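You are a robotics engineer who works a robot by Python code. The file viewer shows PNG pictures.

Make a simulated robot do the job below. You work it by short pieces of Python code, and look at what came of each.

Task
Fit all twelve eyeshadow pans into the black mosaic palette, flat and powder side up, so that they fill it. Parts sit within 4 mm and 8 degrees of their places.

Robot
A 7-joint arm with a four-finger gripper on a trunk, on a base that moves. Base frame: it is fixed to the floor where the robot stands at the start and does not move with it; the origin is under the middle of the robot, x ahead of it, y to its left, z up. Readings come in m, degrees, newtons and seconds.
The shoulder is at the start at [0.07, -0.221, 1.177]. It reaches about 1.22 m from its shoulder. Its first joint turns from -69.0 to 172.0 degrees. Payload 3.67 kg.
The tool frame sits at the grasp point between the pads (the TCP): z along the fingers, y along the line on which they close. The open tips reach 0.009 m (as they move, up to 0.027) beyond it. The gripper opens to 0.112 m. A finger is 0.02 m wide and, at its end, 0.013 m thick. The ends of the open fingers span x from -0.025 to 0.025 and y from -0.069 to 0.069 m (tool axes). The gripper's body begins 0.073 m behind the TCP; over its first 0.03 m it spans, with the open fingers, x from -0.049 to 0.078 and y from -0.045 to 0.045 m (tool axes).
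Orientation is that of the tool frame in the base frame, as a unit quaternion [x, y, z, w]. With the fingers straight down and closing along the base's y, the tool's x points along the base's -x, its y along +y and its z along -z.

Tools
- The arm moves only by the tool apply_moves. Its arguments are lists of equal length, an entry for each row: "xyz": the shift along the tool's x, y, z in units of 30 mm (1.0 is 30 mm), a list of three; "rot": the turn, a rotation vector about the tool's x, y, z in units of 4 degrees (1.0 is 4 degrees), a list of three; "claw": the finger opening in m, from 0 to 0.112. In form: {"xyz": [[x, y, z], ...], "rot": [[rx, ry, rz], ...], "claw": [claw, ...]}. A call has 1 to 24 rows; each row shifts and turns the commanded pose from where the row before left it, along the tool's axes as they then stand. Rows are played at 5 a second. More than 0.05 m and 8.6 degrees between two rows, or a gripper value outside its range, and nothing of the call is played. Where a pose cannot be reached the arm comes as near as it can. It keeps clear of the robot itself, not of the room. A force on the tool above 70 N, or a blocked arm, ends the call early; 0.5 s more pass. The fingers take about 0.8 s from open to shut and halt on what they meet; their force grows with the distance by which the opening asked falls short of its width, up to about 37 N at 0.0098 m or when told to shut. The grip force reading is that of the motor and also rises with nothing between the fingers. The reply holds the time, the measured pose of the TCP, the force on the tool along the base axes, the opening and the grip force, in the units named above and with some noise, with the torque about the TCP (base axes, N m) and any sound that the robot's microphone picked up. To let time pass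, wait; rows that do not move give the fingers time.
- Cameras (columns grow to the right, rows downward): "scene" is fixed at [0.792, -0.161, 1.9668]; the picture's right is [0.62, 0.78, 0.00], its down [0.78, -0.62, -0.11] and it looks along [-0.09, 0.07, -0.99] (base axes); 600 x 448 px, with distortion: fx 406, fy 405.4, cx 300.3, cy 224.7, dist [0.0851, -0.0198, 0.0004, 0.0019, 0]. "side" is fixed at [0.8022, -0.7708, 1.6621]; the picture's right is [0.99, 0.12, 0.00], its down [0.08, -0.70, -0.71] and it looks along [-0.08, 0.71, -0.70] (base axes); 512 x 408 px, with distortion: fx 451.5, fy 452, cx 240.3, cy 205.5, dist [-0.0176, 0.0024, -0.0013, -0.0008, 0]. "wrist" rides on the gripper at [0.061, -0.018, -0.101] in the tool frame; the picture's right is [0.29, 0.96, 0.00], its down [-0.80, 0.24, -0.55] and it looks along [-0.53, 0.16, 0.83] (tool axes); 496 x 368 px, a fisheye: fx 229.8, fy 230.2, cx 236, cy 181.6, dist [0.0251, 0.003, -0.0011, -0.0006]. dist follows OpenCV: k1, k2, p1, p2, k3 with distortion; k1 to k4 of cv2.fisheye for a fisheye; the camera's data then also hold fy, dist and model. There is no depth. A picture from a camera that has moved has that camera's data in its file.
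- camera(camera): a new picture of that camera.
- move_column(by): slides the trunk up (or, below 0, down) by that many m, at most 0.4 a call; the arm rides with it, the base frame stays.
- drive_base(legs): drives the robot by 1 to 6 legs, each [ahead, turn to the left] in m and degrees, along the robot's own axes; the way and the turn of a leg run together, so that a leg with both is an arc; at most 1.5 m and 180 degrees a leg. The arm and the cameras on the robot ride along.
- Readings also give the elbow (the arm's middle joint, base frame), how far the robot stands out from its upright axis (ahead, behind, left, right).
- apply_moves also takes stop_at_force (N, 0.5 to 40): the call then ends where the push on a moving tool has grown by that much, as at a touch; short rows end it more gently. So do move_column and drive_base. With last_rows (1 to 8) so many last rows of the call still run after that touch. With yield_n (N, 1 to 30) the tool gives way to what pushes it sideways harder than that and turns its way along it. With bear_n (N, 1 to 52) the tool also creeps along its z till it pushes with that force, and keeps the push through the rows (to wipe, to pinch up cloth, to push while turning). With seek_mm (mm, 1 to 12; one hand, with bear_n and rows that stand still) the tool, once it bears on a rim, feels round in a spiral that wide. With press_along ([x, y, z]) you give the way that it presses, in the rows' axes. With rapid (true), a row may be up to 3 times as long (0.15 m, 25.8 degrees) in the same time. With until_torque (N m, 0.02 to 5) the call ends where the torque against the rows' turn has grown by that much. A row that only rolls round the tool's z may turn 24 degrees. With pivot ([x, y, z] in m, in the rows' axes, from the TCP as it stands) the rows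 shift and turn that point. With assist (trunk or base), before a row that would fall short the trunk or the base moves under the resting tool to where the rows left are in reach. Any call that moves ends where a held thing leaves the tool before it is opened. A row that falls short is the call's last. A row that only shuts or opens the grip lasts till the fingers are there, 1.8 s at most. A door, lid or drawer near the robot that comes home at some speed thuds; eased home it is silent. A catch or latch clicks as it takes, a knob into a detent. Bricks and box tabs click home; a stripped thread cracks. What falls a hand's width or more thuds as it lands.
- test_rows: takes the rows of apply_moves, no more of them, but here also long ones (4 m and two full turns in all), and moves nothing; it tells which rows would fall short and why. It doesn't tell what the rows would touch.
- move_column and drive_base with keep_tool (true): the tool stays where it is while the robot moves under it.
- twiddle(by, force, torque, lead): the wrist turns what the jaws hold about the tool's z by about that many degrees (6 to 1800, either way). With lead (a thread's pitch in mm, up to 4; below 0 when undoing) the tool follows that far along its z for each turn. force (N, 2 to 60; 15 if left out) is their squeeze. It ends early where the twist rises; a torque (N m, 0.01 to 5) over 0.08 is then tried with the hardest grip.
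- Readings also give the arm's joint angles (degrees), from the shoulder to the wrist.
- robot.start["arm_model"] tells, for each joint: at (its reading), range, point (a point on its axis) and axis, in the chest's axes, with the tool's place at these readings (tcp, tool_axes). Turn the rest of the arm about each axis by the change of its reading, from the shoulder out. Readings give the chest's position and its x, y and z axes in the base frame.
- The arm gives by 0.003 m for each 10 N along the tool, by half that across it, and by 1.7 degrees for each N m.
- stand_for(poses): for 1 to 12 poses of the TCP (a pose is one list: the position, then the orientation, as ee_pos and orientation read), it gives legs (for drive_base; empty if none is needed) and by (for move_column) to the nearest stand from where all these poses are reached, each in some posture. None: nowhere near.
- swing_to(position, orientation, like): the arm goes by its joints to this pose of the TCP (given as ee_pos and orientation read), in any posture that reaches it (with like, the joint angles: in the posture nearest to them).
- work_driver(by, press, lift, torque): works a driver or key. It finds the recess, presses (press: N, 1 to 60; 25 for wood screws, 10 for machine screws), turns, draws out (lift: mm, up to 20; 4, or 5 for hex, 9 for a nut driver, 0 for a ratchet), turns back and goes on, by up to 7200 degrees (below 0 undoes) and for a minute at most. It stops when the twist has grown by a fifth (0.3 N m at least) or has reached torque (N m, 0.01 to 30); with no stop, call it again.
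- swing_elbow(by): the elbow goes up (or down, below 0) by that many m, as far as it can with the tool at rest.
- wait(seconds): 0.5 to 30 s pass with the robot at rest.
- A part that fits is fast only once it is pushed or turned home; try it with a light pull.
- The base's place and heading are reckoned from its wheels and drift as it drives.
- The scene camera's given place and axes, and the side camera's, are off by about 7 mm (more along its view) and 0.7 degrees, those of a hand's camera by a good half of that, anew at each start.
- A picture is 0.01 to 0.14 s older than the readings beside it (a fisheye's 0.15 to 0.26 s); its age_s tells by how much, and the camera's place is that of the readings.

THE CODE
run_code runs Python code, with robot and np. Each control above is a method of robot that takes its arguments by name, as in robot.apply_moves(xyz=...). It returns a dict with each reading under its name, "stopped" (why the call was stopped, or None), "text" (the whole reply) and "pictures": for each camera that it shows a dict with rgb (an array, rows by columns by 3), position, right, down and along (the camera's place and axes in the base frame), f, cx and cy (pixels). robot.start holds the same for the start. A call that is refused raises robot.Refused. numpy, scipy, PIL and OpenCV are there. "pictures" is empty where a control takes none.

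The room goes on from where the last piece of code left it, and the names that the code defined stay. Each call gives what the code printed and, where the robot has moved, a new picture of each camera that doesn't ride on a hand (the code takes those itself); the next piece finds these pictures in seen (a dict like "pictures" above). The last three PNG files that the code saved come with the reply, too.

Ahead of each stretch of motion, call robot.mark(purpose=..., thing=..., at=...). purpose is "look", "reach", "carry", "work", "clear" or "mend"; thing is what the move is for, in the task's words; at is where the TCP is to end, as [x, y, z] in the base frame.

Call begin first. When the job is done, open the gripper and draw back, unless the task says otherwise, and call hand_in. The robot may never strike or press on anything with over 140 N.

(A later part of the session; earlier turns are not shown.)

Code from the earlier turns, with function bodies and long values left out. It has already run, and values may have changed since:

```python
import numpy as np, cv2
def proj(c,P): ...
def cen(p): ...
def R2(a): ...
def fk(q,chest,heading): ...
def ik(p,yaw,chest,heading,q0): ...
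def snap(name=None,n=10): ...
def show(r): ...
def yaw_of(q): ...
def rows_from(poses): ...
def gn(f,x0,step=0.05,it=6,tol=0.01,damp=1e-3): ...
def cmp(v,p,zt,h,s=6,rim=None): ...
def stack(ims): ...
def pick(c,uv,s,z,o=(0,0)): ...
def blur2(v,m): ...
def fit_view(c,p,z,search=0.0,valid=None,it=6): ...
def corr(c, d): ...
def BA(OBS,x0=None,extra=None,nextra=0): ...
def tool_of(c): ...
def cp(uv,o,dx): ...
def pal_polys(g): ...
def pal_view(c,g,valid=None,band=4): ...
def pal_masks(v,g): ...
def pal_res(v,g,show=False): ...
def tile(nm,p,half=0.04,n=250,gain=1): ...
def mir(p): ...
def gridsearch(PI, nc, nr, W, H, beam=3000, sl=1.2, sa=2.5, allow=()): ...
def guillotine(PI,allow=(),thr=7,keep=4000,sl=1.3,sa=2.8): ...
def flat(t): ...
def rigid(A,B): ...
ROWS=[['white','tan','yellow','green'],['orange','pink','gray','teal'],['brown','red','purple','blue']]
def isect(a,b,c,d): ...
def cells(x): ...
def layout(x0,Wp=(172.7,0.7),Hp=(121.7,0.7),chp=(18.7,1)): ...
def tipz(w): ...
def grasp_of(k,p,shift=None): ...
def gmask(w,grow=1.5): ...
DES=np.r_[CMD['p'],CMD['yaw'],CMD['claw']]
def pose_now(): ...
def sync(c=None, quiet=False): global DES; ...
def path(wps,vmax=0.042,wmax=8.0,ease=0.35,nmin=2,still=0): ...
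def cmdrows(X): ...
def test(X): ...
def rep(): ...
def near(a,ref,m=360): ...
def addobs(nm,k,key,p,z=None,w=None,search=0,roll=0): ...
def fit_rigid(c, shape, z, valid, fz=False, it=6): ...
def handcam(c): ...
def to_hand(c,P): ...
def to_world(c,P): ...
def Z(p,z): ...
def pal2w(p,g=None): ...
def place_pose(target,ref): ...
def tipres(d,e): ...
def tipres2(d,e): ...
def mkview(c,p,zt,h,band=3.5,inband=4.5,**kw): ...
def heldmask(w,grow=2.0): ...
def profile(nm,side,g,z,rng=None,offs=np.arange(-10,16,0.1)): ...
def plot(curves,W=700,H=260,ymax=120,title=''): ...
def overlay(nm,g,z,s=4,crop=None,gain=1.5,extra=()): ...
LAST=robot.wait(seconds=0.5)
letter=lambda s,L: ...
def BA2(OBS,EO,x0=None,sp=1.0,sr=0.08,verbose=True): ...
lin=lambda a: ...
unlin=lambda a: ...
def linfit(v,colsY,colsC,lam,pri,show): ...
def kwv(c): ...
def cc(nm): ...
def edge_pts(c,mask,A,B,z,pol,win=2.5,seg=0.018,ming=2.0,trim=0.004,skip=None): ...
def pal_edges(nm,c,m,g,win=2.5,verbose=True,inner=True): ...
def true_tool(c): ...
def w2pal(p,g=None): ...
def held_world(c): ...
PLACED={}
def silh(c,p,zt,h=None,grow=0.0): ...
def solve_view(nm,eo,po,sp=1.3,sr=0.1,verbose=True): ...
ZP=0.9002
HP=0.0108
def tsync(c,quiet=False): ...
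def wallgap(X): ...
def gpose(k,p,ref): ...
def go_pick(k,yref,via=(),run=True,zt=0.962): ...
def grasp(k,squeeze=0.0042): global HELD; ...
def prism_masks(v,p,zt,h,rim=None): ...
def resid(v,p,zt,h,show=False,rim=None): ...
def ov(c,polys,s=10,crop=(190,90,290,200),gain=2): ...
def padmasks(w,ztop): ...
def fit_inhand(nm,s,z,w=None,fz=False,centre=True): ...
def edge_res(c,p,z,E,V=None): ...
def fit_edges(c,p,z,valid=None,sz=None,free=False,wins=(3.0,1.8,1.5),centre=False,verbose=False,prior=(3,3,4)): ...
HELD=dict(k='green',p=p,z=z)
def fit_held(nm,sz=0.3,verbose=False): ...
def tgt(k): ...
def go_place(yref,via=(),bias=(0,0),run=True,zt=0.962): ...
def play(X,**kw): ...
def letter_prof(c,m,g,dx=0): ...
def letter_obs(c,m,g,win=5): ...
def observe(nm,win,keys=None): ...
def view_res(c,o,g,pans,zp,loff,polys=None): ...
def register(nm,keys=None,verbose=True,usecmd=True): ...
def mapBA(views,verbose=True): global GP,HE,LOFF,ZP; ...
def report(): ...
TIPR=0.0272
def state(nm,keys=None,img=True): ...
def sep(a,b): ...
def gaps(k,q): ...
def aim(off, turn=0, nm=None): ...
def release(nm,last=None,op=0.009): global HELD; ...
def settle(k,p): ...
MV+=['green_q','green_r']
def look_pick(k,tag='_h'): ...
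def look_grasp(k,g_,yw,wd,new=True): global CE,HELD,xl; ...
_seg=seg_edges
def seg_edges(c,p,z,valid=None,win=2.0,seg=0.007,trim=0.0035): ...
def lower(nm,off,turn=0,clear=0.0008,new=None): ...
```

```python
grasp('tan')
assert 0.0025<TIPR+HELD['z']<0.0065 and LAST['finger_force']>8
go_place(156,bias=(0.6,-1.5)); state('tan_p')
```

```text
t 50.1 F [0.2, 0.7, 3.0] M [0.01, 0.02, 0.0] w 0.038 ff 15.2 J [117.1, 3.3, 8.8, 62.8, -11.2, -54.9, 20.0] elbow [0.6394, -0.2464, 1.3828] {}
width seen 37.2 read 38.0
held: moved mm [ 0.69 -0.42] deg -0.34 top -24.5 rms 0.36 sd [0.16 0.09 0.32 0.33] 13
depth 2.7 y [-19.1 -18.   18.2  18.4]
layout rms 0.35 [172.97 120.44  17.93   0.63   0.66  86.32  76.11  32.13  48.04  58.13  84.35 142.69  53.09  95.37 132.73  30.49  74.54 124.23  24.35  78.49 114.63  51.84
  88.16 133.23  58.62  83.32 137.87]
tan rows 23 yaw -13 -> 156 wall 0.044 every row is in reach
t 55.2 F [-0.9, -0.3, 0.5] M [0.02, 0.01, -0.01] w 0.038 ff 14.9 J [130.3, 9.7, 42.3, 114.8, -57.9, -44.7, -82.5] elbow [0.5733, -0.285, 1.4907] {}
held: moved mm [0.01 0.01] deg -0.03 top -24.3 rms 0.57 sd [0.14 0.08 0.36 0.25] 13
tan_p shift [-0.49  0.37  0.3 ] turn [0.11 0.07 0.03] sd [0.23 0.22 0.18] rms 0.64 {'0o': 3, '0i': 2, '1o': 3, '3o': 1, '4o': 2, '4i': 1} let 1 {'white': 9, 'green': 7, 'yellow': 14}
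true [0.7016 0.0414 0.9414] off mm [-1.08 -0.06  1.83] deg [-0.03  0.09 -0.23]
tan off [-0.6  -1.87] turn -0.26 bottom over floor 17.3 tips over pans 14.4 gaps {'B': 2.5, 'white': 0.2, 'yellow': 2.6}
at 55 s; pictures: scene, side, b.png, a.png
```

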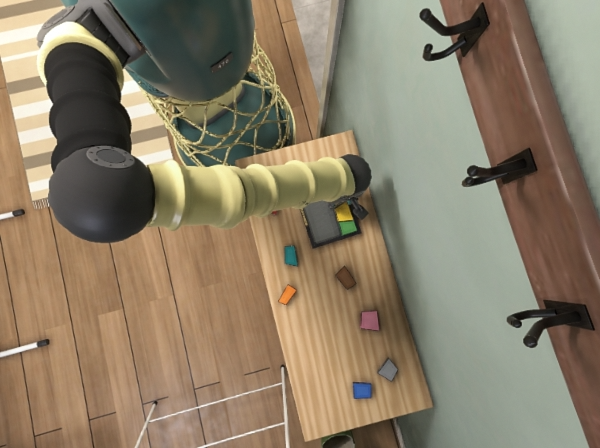

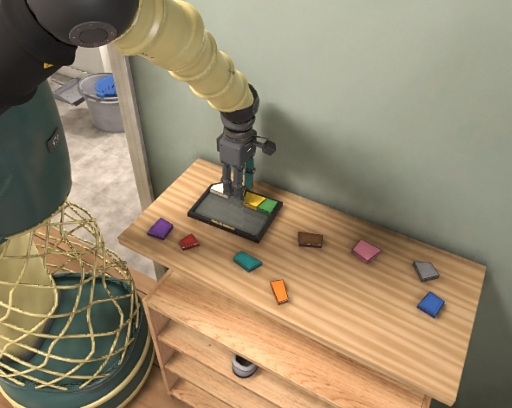

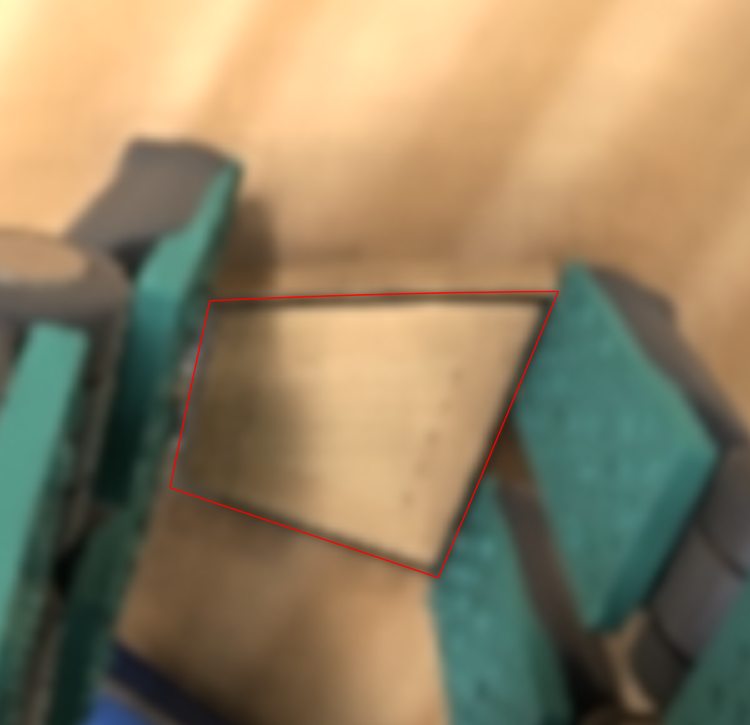

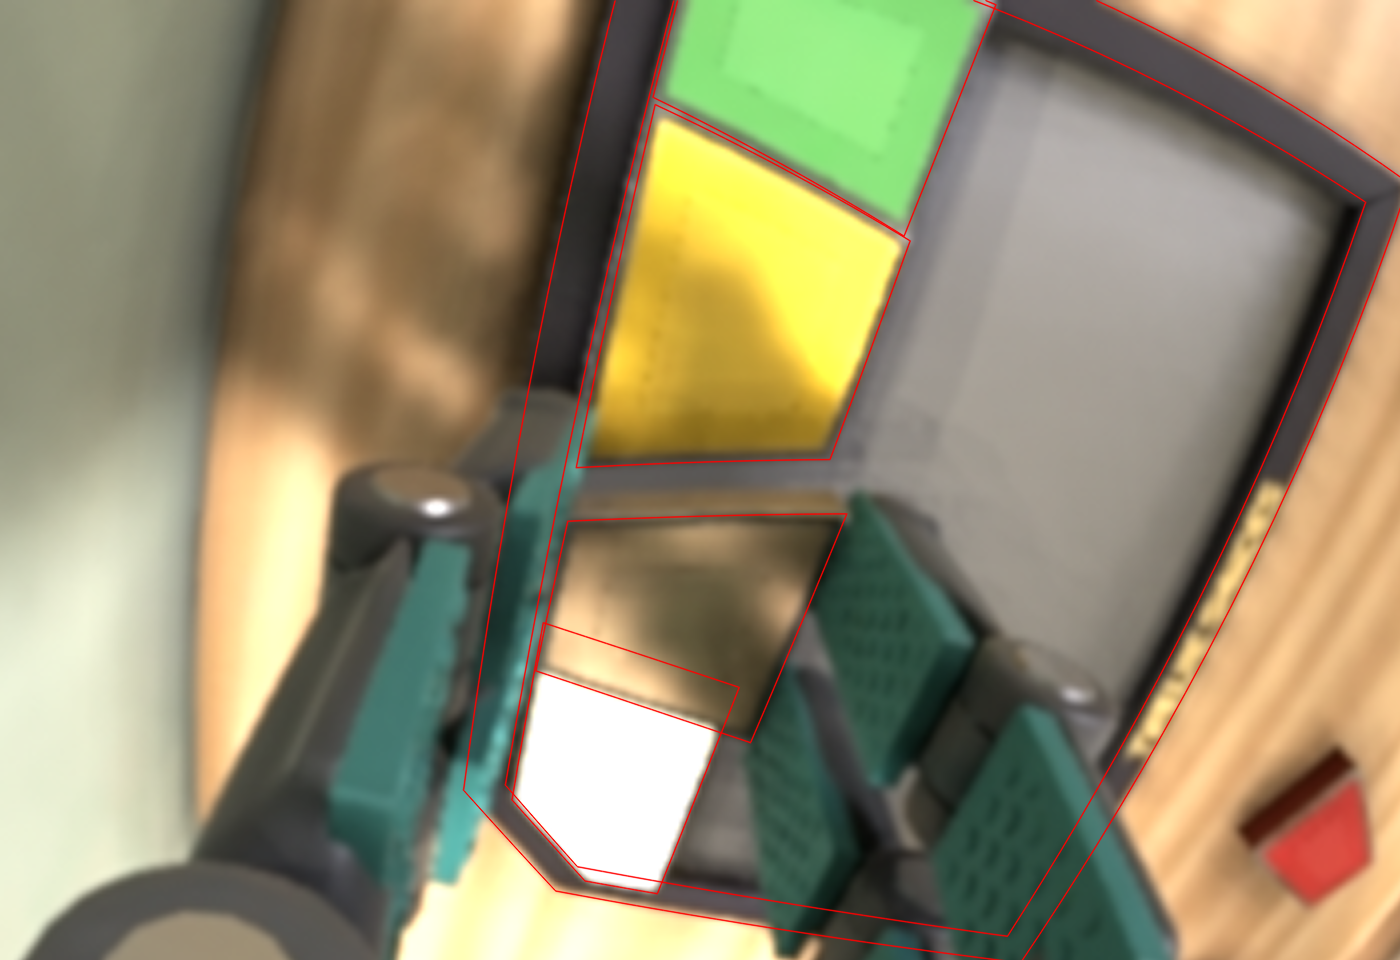

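```python
def shape_at(off,turn=0):
    k=HELD['k']; T=tgt(k); R,t=rigid(HELD['p']*1000,T); q=HELD['p']*1000@R.T+t; return (q-cen(T))@R2(np.radians(turn)).T+cen(T)+off
def centre_x(y,turn=0):
    k=HELD['k']; row=[r for r in ROWS if k in r][0]; i=row.index(k); best=None
    for x_ in np.arange(-4,4,0.1):
        q=shape_at([x_,y],turn); a=sep(q,w2pal(PLACED[row[i-1]])); b=sep(q,w2pal(PLACED[row[i+1]]))
        if best is None or min(a,b)>best[0]: best=(min(a,b),x_)
    return best
MV.append('tan_p'); mapBA(MV); report(); state('tan_p',img=False)
for y in (0,-2,-4.5): print(y,[np.round(centre_x(y,a),2) for a in (0,0.5)])
g_,x_=centre_x(-4.5,0.5)
lower('tan_p',[x_,-4.5],0.5,clear=0.001)
```

```text
map rms 0.45 [700.29   0.25 -20.75 172.97 120.63  17.82   8.18 894.79 899.64  -0.72   0.05  -0.04  -0.06] sd [0.37 0.26 0.24 0.08 0.26 0.29]
  white   off [ 0.2  -1.14] turn 0.4;  green   off [0.31 0.12] turn -0.4;  yellow  off [ 0.73 -0.77] turn 0.6;
held: moved mm [-0.06 -0.08] deg -0.03 top -24.2 rms 0.54 sd [0.14 0.08 0.36 0.24] 13
tan_p shift [-0.44  0.49  0.36] turn [0.08 0.05 0.04] sd [0.22 0.21 0.18] rms 0.50 {'0o': 3, '0i': 2, '1o': 3, '3o': 1, '4o': 2, '4i': 1} let 1 {'white': 9, 'green': 7, 'yellow': 14}
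true [0.7017 0.0415 0.9414] off mm [-0.98 -0.03  1.87] deg [-0.06  0.09 -0.22]
tan off [-0.52 -1.74] turn -0.27 bottom over floor 17.6 tips over pans 14.6 gaps {'B': 2.4, 'white': 0.4, 'yellow': 2.5}
0 [array([1.15, 0.5 ]), array([1.16, 0.3 ])]
-2 [array([1.56, 0.6 ]), array([1.55, 0.5 ])]
-4.5 [array([2.09, 0.8 ]), array([2.05, 0.7 ])]
t 57.1 F [-0.3, 0.0, -1.0] M [-0.03, 0.0, -0.03] w 0.038 ff 15.6 J [129.5, 9.5, 41.5, 114.8, -59.0, -43.6, -82.8] elbow [0.5776, -0.2824, 1.4859] {}
held: moved mm [ 0.01 -0.04] deg -0.25 top -24.1 rms 0.55 sd [0.13 0.08 0.38 0.25] 13
tan_q shift [-1.61 -0.86  1.04] turn [ 0.05  0.09 -0.01] sd [0.2  0.2  0.19] rms 0.49 {'0o': 3, '0i': 2, '1o': 3, '1i': 3, '3o': 1, '4o': 1, '4i': 1} let 1 {'white': 7, 'green': 7, 'yellow': 10}
true [0.7023 0.0373 0.9284] off mm [-0.46 -1.2   2.46] deg [ 0.01  0.08 -0.23]
tan off [ 1.56 -5.34] turn 0.24 bottom over floor 4.7 tips over pans 1.6 gaps {'white': 3.0, 'yellow': 1.5}
at 57 s; pictures: scene, side, a.png
```

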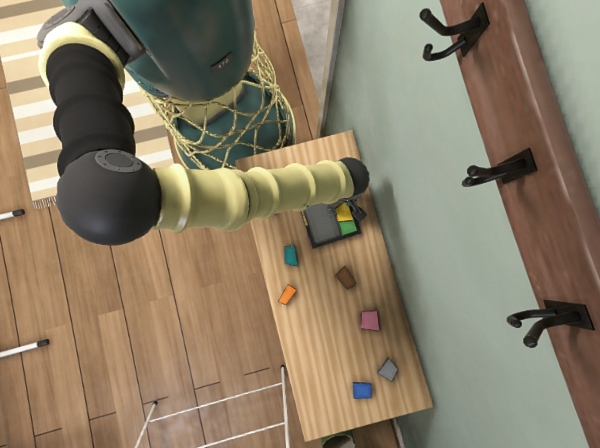

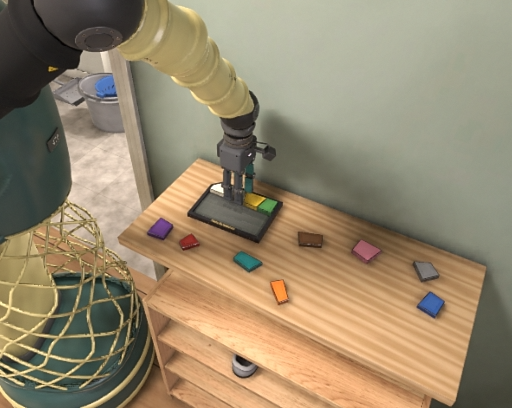

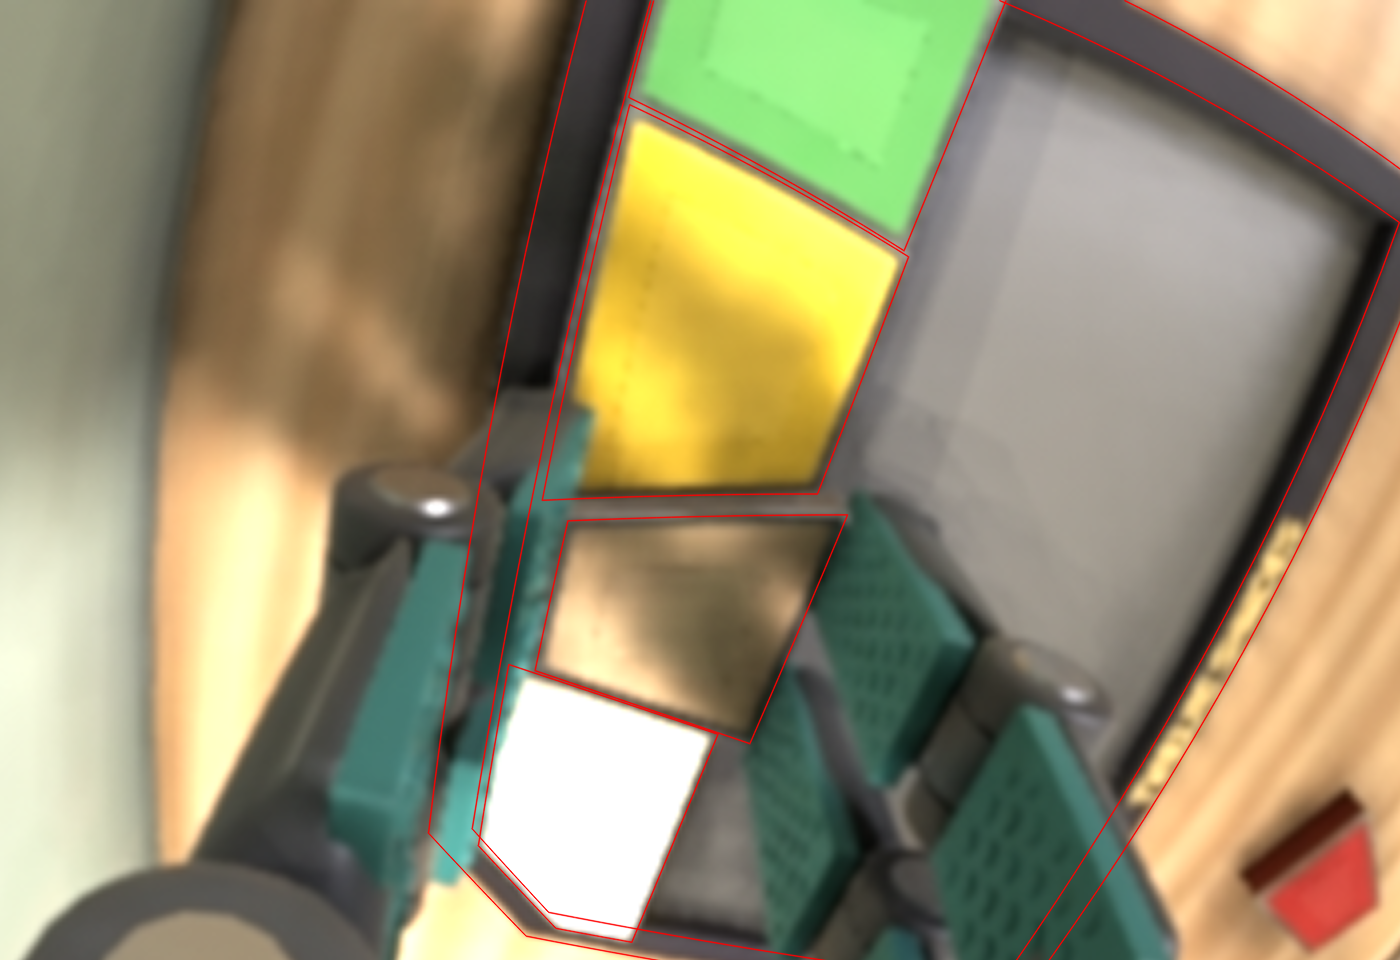

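```python
def slide(nm,off,turn=0,clear=0.0009,new=None,force=3,step=0.0012):
    k=HELD['k']; t,yp=aim(off,turn,nm); p0=DES.copy(); e=np.r_[t,ZP+TIPR+clear]; n=max(2,int(np.ceil(np.linalg.norm(e-p0[:3])/step)))
    X=[[*(p0[:3]+(e-p0[:3])*f),p0[3]+(yp-p0[3])*f,p0[4]] for f in list(np.arange(1,n+1)/n)+[1]]
    robot.mark(purpose='carry',thing=k+' eyeshadow pan',at=list(e)); play(X,stop_at_force=force); rep(); new=new or k+'_r'; snap(new,16); state(new)
MV.append('tan_q'); slide('tan_q',[0.5,0.0],0.3)
```

```text
t 58.5 F [-0.8, -1.4, 0.3] M [-0.05, 0.02, -0.05] w 0.038 ff 15.4 J [129.3, 8.8, 41.7, 114.3, -58.7, -43.7, -82.6] elbow [0.5772, -0.2751, 1.483] {}
held: moved mm [ 0.01 -0.02] deg 0.03 top -23.9 rms 0.59 sd [0.14 0.07 0.4  0.24] 13
tan_r shift [-0.39 -0.23  0.33] turn [0.09 0.08 0.02] sd [0.2  0.19 0.19] rms 0.52 {'0o': 3, '0i': 2, '1o': 3, '1i': 3, '2i': 1, '3o': 1, '4o': 1, '4i': 1} let 1 {'white': 10, 'green': 7, 'yellow': 10}
true [0.7033 0.0426 0.9274] off mm [-0.39 -1.28  2.16] deg [-0.08  0.2  -0.27]
tan off [ 0.52 -0.1 ] turn 0.29 bottom over floor 3.9 tips over pans 0.6 gaps {'B': 0.9, 'white': 1.4, 'yellow': 1.1}
at 59 s; pictures: scene, side, a.png
```

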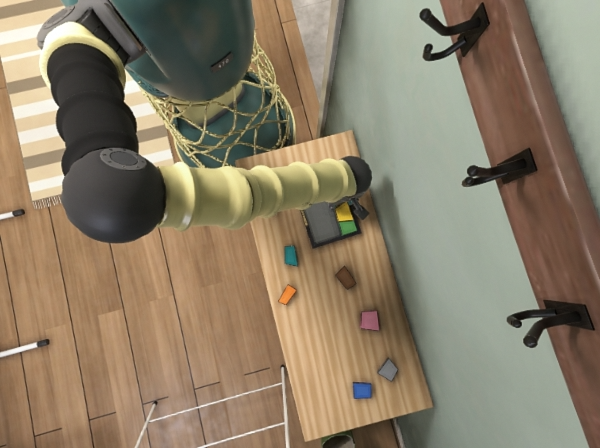

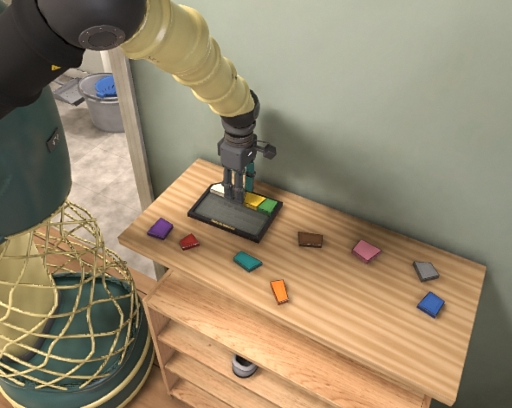

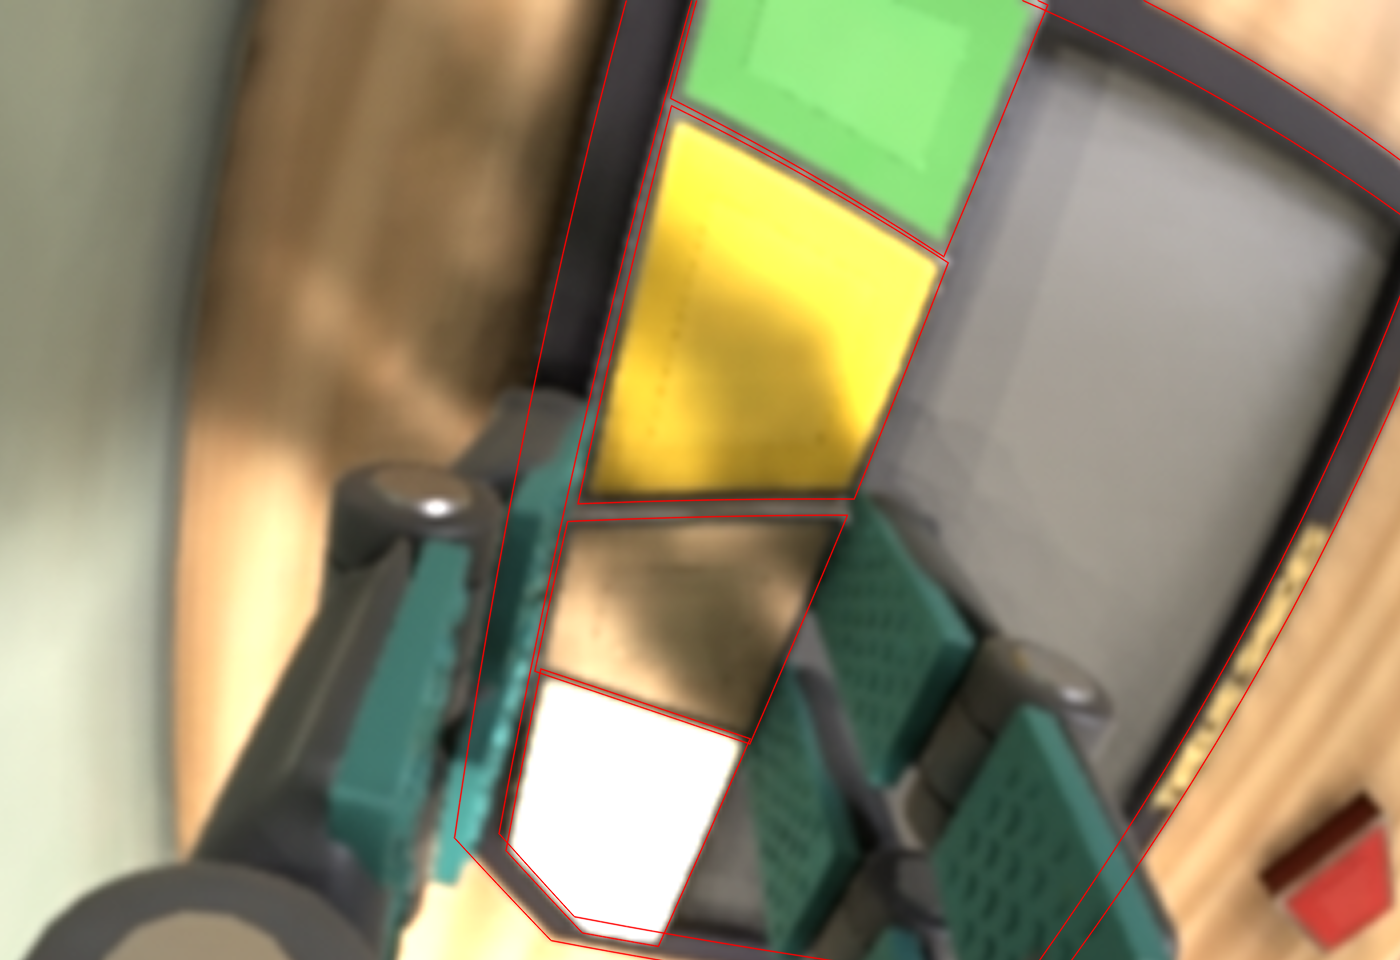

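```python
MV.append('tan_r'); release('tan_r')
import shutil; shutil.copy('a.png','c.png')
```

```text
t 59.7 F [-0.1, 0.6, 0.4] M [0.02, 0.03, -0.02] w 0.0473 ff 0.0 J [129.3, 8.8, 41.7, 114.4, -58.7, -43.7, -82.6] elbow [0.5772, -0.2751, 1.483] {}
tan_s shift [-0.8   0.13  0.44] turn [ 0.1   0.04 -0.02] sd [0.19 0.19 0.15] rms 0.57 {'0o': 3, '0i': 2, '1o': 3, '1i': 3, '2i': 1, '3o': 1, '4o': 2, '4i': 1} let 1 {'white': 13, 'green': 7, 'yellow': 14}
tan top height off seat 0.3 (sd 0.4) rms 0.41 14
  moved on release [0.07 0.31] -0.30 deg rms 0.46
map rms 0.46 [700.41   0.17 -20.76 173.19 120.83  17.83   8.15 894.7  899.56  -0.74   0.06  -0.07  -0.09] sd [0.31 0.23 0.21 0.07 0.25 0.26]
  white   off [ 0.05 -1.04] turn 0.4;  green   off [0.25 0.27] turn -0.1;  yellow  off [ 0.63 -0.57] turn 0.6;  tan     off [0.46 0.34] turn -0.0;
{'B': 0.5, 'white': 1.3, 'yellow': 1.0}
true [0.7027 0.0435 0.9273] off mm [-0.96 -0.33  2.  ] deg [-0.14  0.14 -0.29]
at 60 s; pictures: scene, side, a.png, c.png
```

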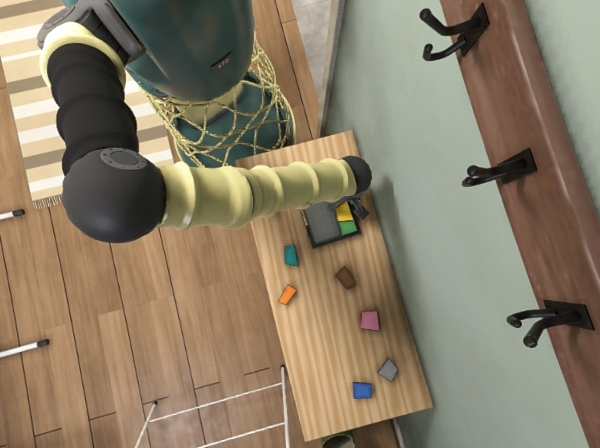

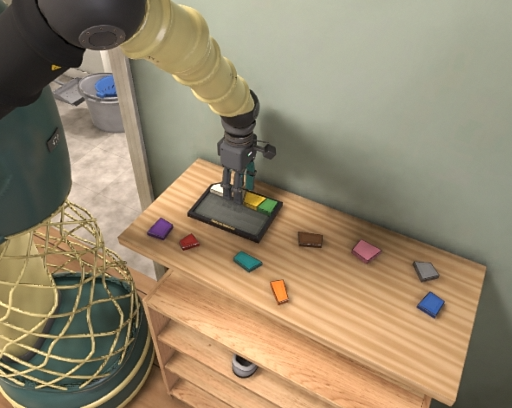

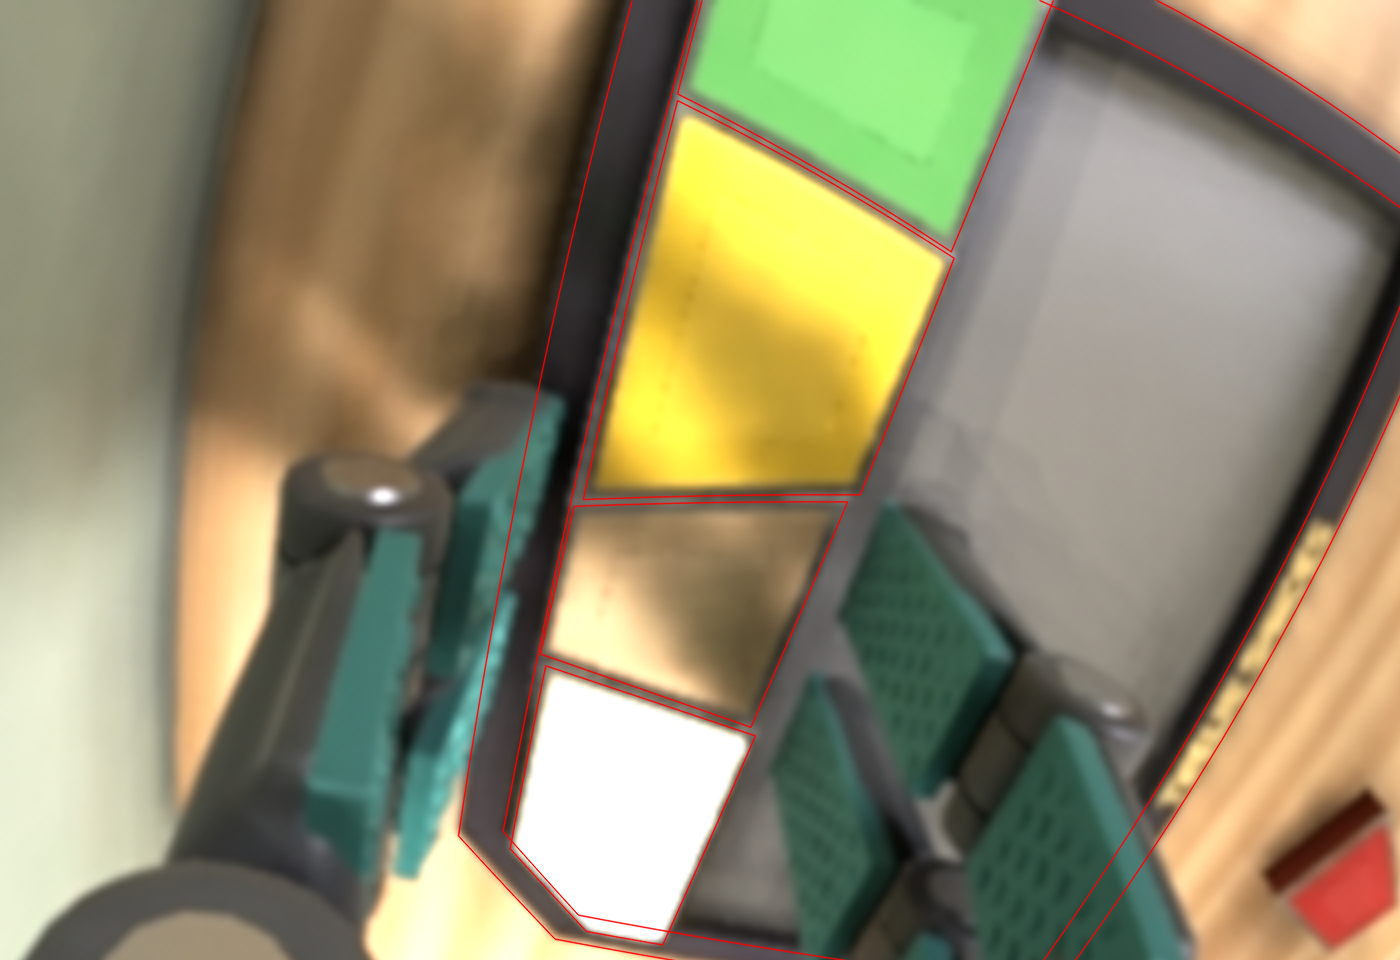

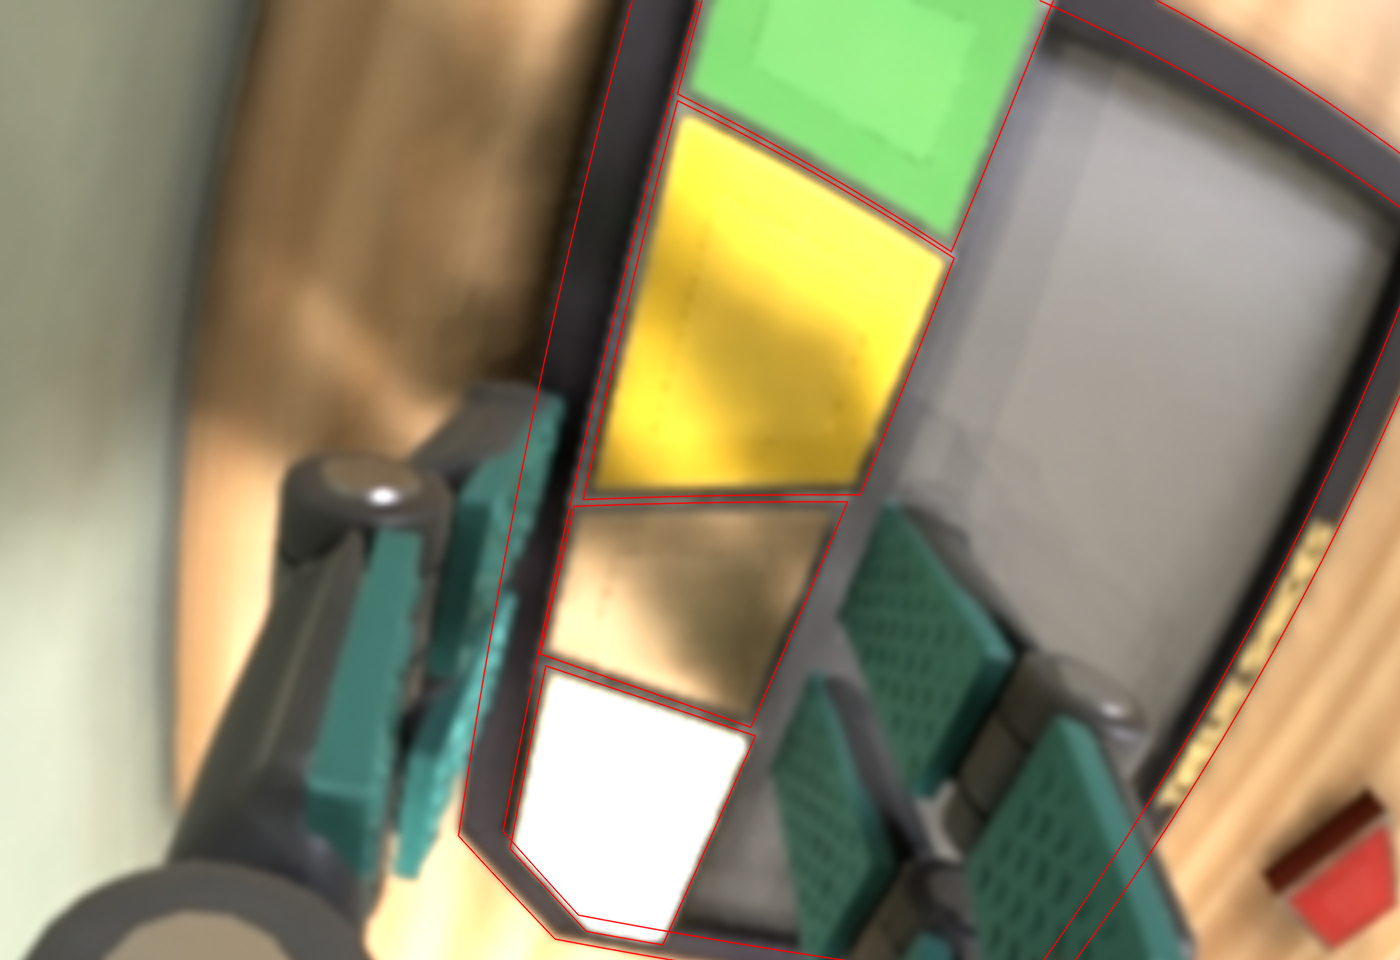

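```python
import inspect
report()
print(HELD, LAST['ee_pos'])
go_pick('teal',152,run=False)
```

```text
  white   off [ 0.05 -1.04] turn 0.4;  green   off [0.25 0.27] turn -0.1;  yellow  off [ 0.63 -0.57] turn 0.6;  tan     off [0.46 0.34] turn -0.0;
None [0.7024, 0.0446, 0.9261]
teal rows 8 yaw 157 -> 152 wall 0.043 every row is in reach
at 60 s; pictures: scene, side
```

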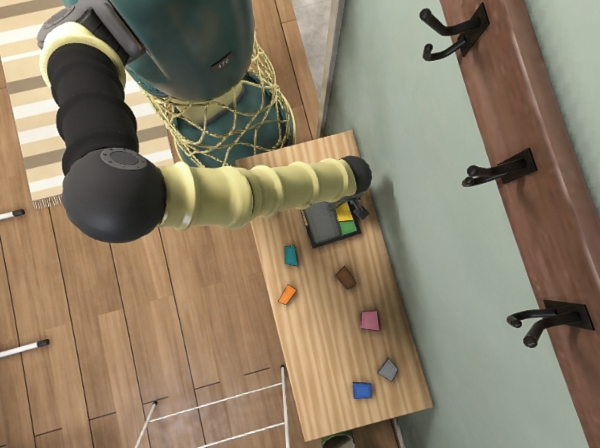

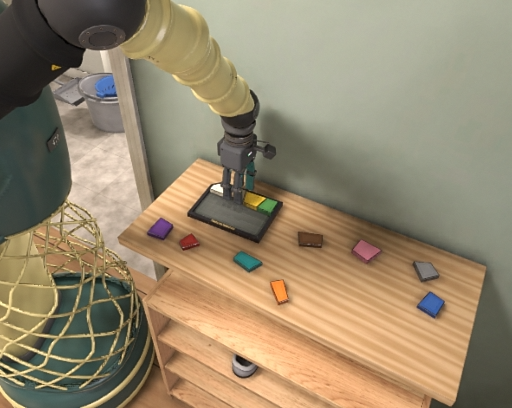

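```python
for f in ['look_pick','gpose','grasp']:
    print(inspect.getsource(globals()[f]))
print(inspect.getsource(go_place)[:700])
for row in ROWS:
    for k in row: print(k,tgt(k).round(1).tolist())
go_pick('teal',152)
```

```text
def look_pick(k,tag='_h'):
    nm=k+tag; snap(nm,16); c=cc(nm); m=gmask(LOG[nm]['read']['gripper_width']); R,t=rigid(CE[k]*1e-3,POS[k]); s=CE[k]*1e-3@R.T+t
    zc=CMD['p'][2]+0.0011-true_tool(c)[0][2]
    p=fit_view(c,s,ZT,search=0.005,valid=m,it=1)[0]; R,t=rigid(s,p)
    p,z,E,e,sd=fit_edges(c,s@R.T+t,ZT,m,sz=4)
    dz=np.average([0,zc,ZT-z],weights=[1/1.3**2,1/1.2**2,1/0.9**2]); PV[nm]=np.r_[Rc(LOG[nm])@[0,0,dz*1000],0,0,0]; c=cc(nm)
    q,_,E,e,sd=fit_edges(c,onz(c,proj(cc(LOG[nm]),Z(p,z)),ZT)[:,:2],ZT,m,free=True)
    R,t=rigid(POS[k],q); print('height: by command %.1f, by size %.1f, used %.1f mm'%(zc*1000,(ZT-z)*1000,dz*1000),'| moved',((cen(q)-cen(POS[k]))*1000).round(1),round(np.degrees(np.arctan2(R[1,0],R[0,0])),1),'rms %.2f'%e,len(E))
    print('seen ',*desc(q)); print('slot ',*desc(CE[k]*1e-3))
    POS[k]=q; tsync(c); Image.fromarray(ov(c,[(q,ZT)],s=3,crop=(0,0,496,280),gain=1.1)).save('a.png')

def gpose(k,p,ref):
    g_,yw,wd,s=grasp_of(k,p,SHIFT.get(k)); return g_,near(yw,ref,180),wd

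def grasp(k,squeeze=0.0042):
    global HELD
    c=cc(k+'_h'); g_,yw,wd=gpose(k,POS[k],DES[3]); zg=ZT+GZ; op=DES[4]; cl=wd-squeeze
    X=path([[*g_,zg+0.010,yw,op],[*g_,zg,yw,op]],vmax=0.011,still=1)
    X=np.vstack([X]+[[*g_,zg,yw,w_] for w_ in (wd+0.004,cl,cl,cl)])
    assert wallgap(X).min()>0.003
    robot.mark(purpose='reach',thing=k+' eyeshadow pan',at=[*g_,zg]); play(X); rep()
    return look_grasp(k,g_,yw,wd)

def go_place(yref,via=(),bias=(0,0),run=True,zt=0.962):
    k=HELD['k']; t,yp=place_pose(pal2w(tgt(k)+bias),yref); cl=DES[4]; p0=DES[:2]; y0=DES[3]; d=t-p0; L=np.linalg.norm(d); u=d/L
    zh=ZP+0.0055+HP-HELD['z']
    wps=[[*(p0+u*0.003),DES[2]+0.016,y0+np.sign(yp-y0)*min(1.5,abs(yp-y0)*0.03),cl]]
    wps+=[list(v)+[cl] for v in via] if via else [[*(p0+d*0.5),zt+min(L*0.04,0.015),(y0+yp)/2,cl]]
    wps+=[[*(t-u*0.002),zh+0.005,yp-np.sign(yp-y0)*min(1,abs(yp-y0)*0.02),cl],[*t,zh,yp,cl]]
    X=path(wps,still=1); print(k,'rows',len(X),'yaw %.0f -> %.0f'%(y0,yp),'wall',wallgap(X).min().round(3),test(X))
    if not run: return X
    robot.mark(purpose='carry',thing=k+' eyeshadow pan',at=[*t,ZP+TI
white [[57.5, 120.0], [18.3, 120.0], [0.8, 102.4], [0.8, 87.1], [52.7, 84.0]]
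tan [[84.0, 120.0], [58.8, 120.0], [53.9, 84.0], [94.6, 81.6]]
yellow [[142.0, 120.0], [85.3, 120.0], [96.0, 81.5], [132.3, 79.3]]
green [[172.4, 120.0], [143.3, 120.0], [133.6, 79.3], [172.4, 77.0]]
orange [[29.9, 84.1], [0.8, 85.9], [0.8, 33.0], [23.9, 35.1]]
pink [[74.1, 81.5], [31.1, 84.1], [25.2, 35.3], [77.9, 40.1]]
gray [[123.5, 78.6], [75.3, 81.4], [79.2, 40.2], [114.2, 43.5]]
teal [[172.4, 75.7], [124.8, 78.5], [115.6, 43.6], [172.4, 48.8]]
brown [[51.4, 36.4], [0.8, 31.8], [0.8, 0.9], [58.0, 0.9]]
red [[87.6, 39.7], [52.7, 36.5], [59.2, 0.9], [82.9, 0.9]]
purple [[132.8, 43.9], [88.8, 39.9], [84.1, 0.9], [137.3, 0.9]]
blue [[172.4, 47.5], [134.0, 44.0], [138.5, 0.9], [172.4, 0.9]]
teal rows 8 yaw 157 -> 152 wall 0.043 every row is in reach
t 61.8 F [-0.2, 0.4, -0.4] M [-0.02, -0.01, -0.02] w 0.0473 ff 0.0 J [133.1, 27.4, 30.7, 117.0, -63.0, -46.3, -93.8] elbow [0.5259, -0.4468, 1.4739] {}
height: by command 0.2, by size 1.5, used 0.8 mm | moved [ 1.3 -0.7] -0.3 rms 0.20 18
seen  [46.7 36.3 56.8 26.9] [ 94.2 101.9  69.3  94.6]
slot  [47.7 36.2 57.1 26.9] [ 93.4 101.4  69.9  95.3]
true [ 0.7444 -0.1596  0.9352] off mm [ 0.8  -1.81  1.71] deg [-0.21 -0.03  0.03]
at 62 s; pictures: scene, side, a.png
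```

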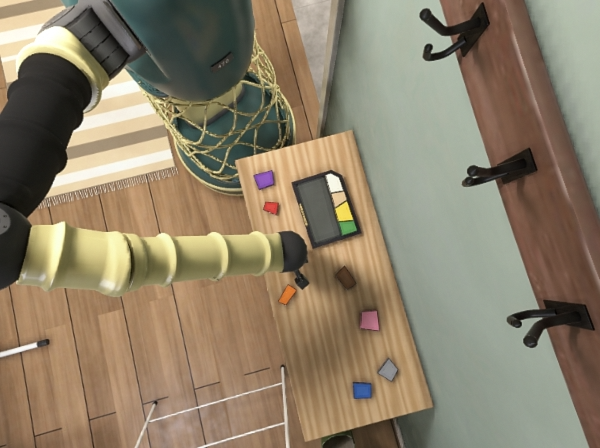

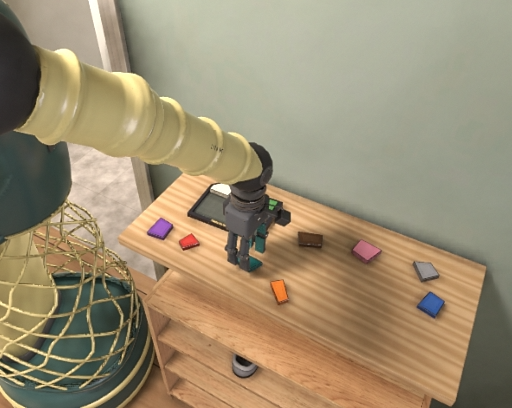

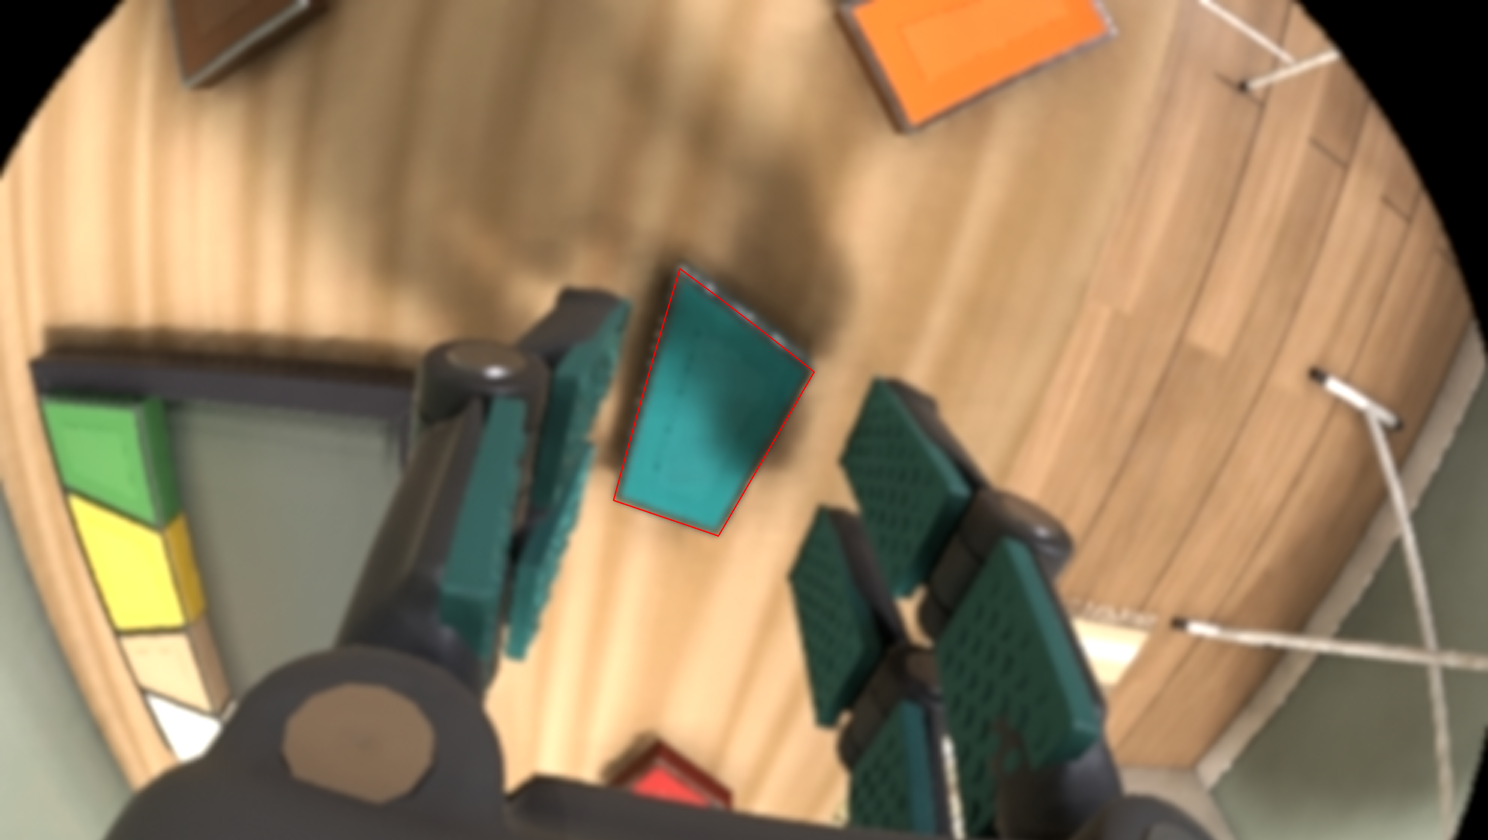

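```python
grasp('teal'); print(TIPR+HELD['z'], LAST['finger_force']); go_place(-15,bias=(-1.2,-1.2),run=False)
```

```text
t 63.9 F [-1.2, -0.2, 0.3] M [-0.03, 0.0, -0.02] w 0.0344 ff 13.1 J [131.4, 26.8, 30.2, 116.9, -64.7, -44.6, -92.1] elbow [0.5374, -0.4416, 1.4657] {}
width seen 34.0 read 34.4
held: moved mm [-0.46 -0.03] deg 0.09 top -23.0 rms 0.20 sd [0.18 0.16 0.33 0.37] 10
depth 4.2 y [  9.9  16.9 -17.1 -17. ]
layout rms 0.38 [173.23 120.75  17.94   0.67   0.7   86.57  76.32  32.27  48.06  58.2   84.48 142.89  53.15  95.51 132.91  30.77  75.02 125.15  24.59  78.92 115.17  51.89
  88.3  133.43  58.68  83.44 138.07]
0.004160533829670108 13.1
teal rows 23 yaw 151 -> -16 wall 0.075 every row is in reach
at 64 s; pictures: scene, side, b.png
```

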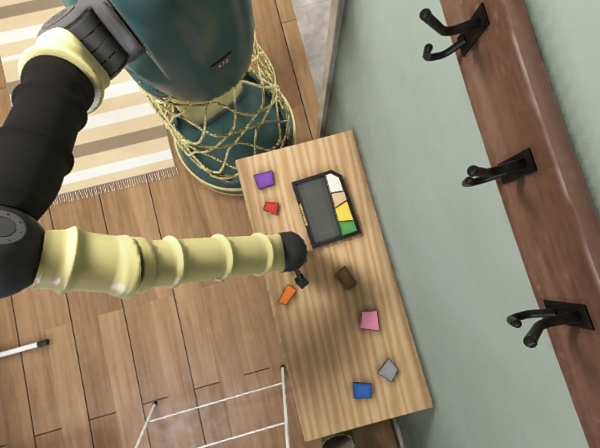

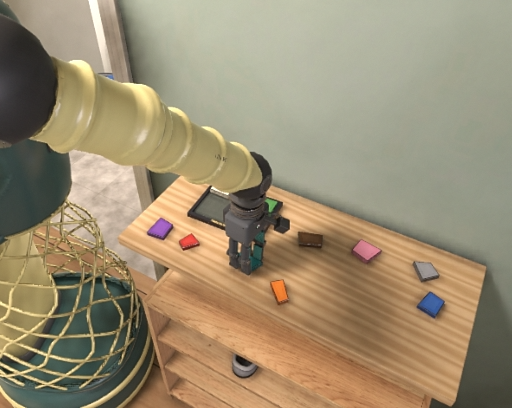

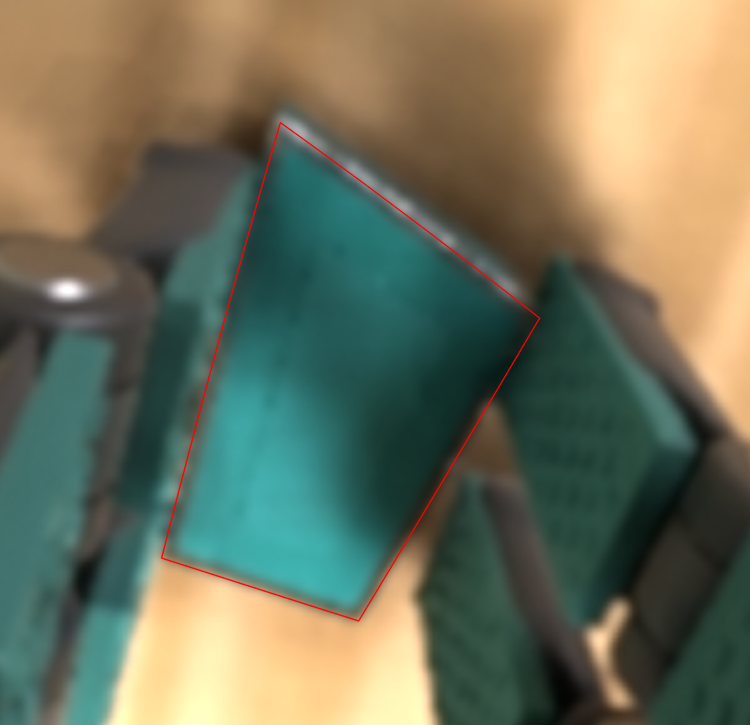

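```python
go_place(-15,bias=(-1.5,-1.5)); state('teal_p')
```

```text
teal rows 23 yaw 151 -> -16 wall 0.076 every row is in reach
t 68.9 F [0.0, 0.0, 1.1] M [0.02, 0.02, 0.0] w 0.0344 ff 13.3 J [142.5, -11.4, 15.4, 111.3, -1.2, -29.6, 35.9] elbow [0.495, -0.1082, 1.5563] {}
held: moved mm [-0.39 -0.11] deg 0.17 top -22.9 rms 0.64 sd [0.12 0.11 0.34 0.27] 11
teal_p shift [-0.09  1.16  0.05] turn [-0.03  0.05  0.07] sd [0.24 0.25 0.16] rms 0.51 {'0o': 3, '2o': 5, '3o': 1} let 1 {'white': 9, 'yellow': 9, 'tan': 11}
true [ 0.754  -0.0167  0.9392] off mm [-0.08  0.41  2.02] deg [ 0.08 -0.22 -0.14]
teal off [-3.44  0.17] turn 0.03 bottom over floor 16.7 tips over pans 12.4 gaps {'R': 4.0, 'green': 1.4, 'yellow': 0.7}
at 69 s; pictures: scene, side, a.png
```

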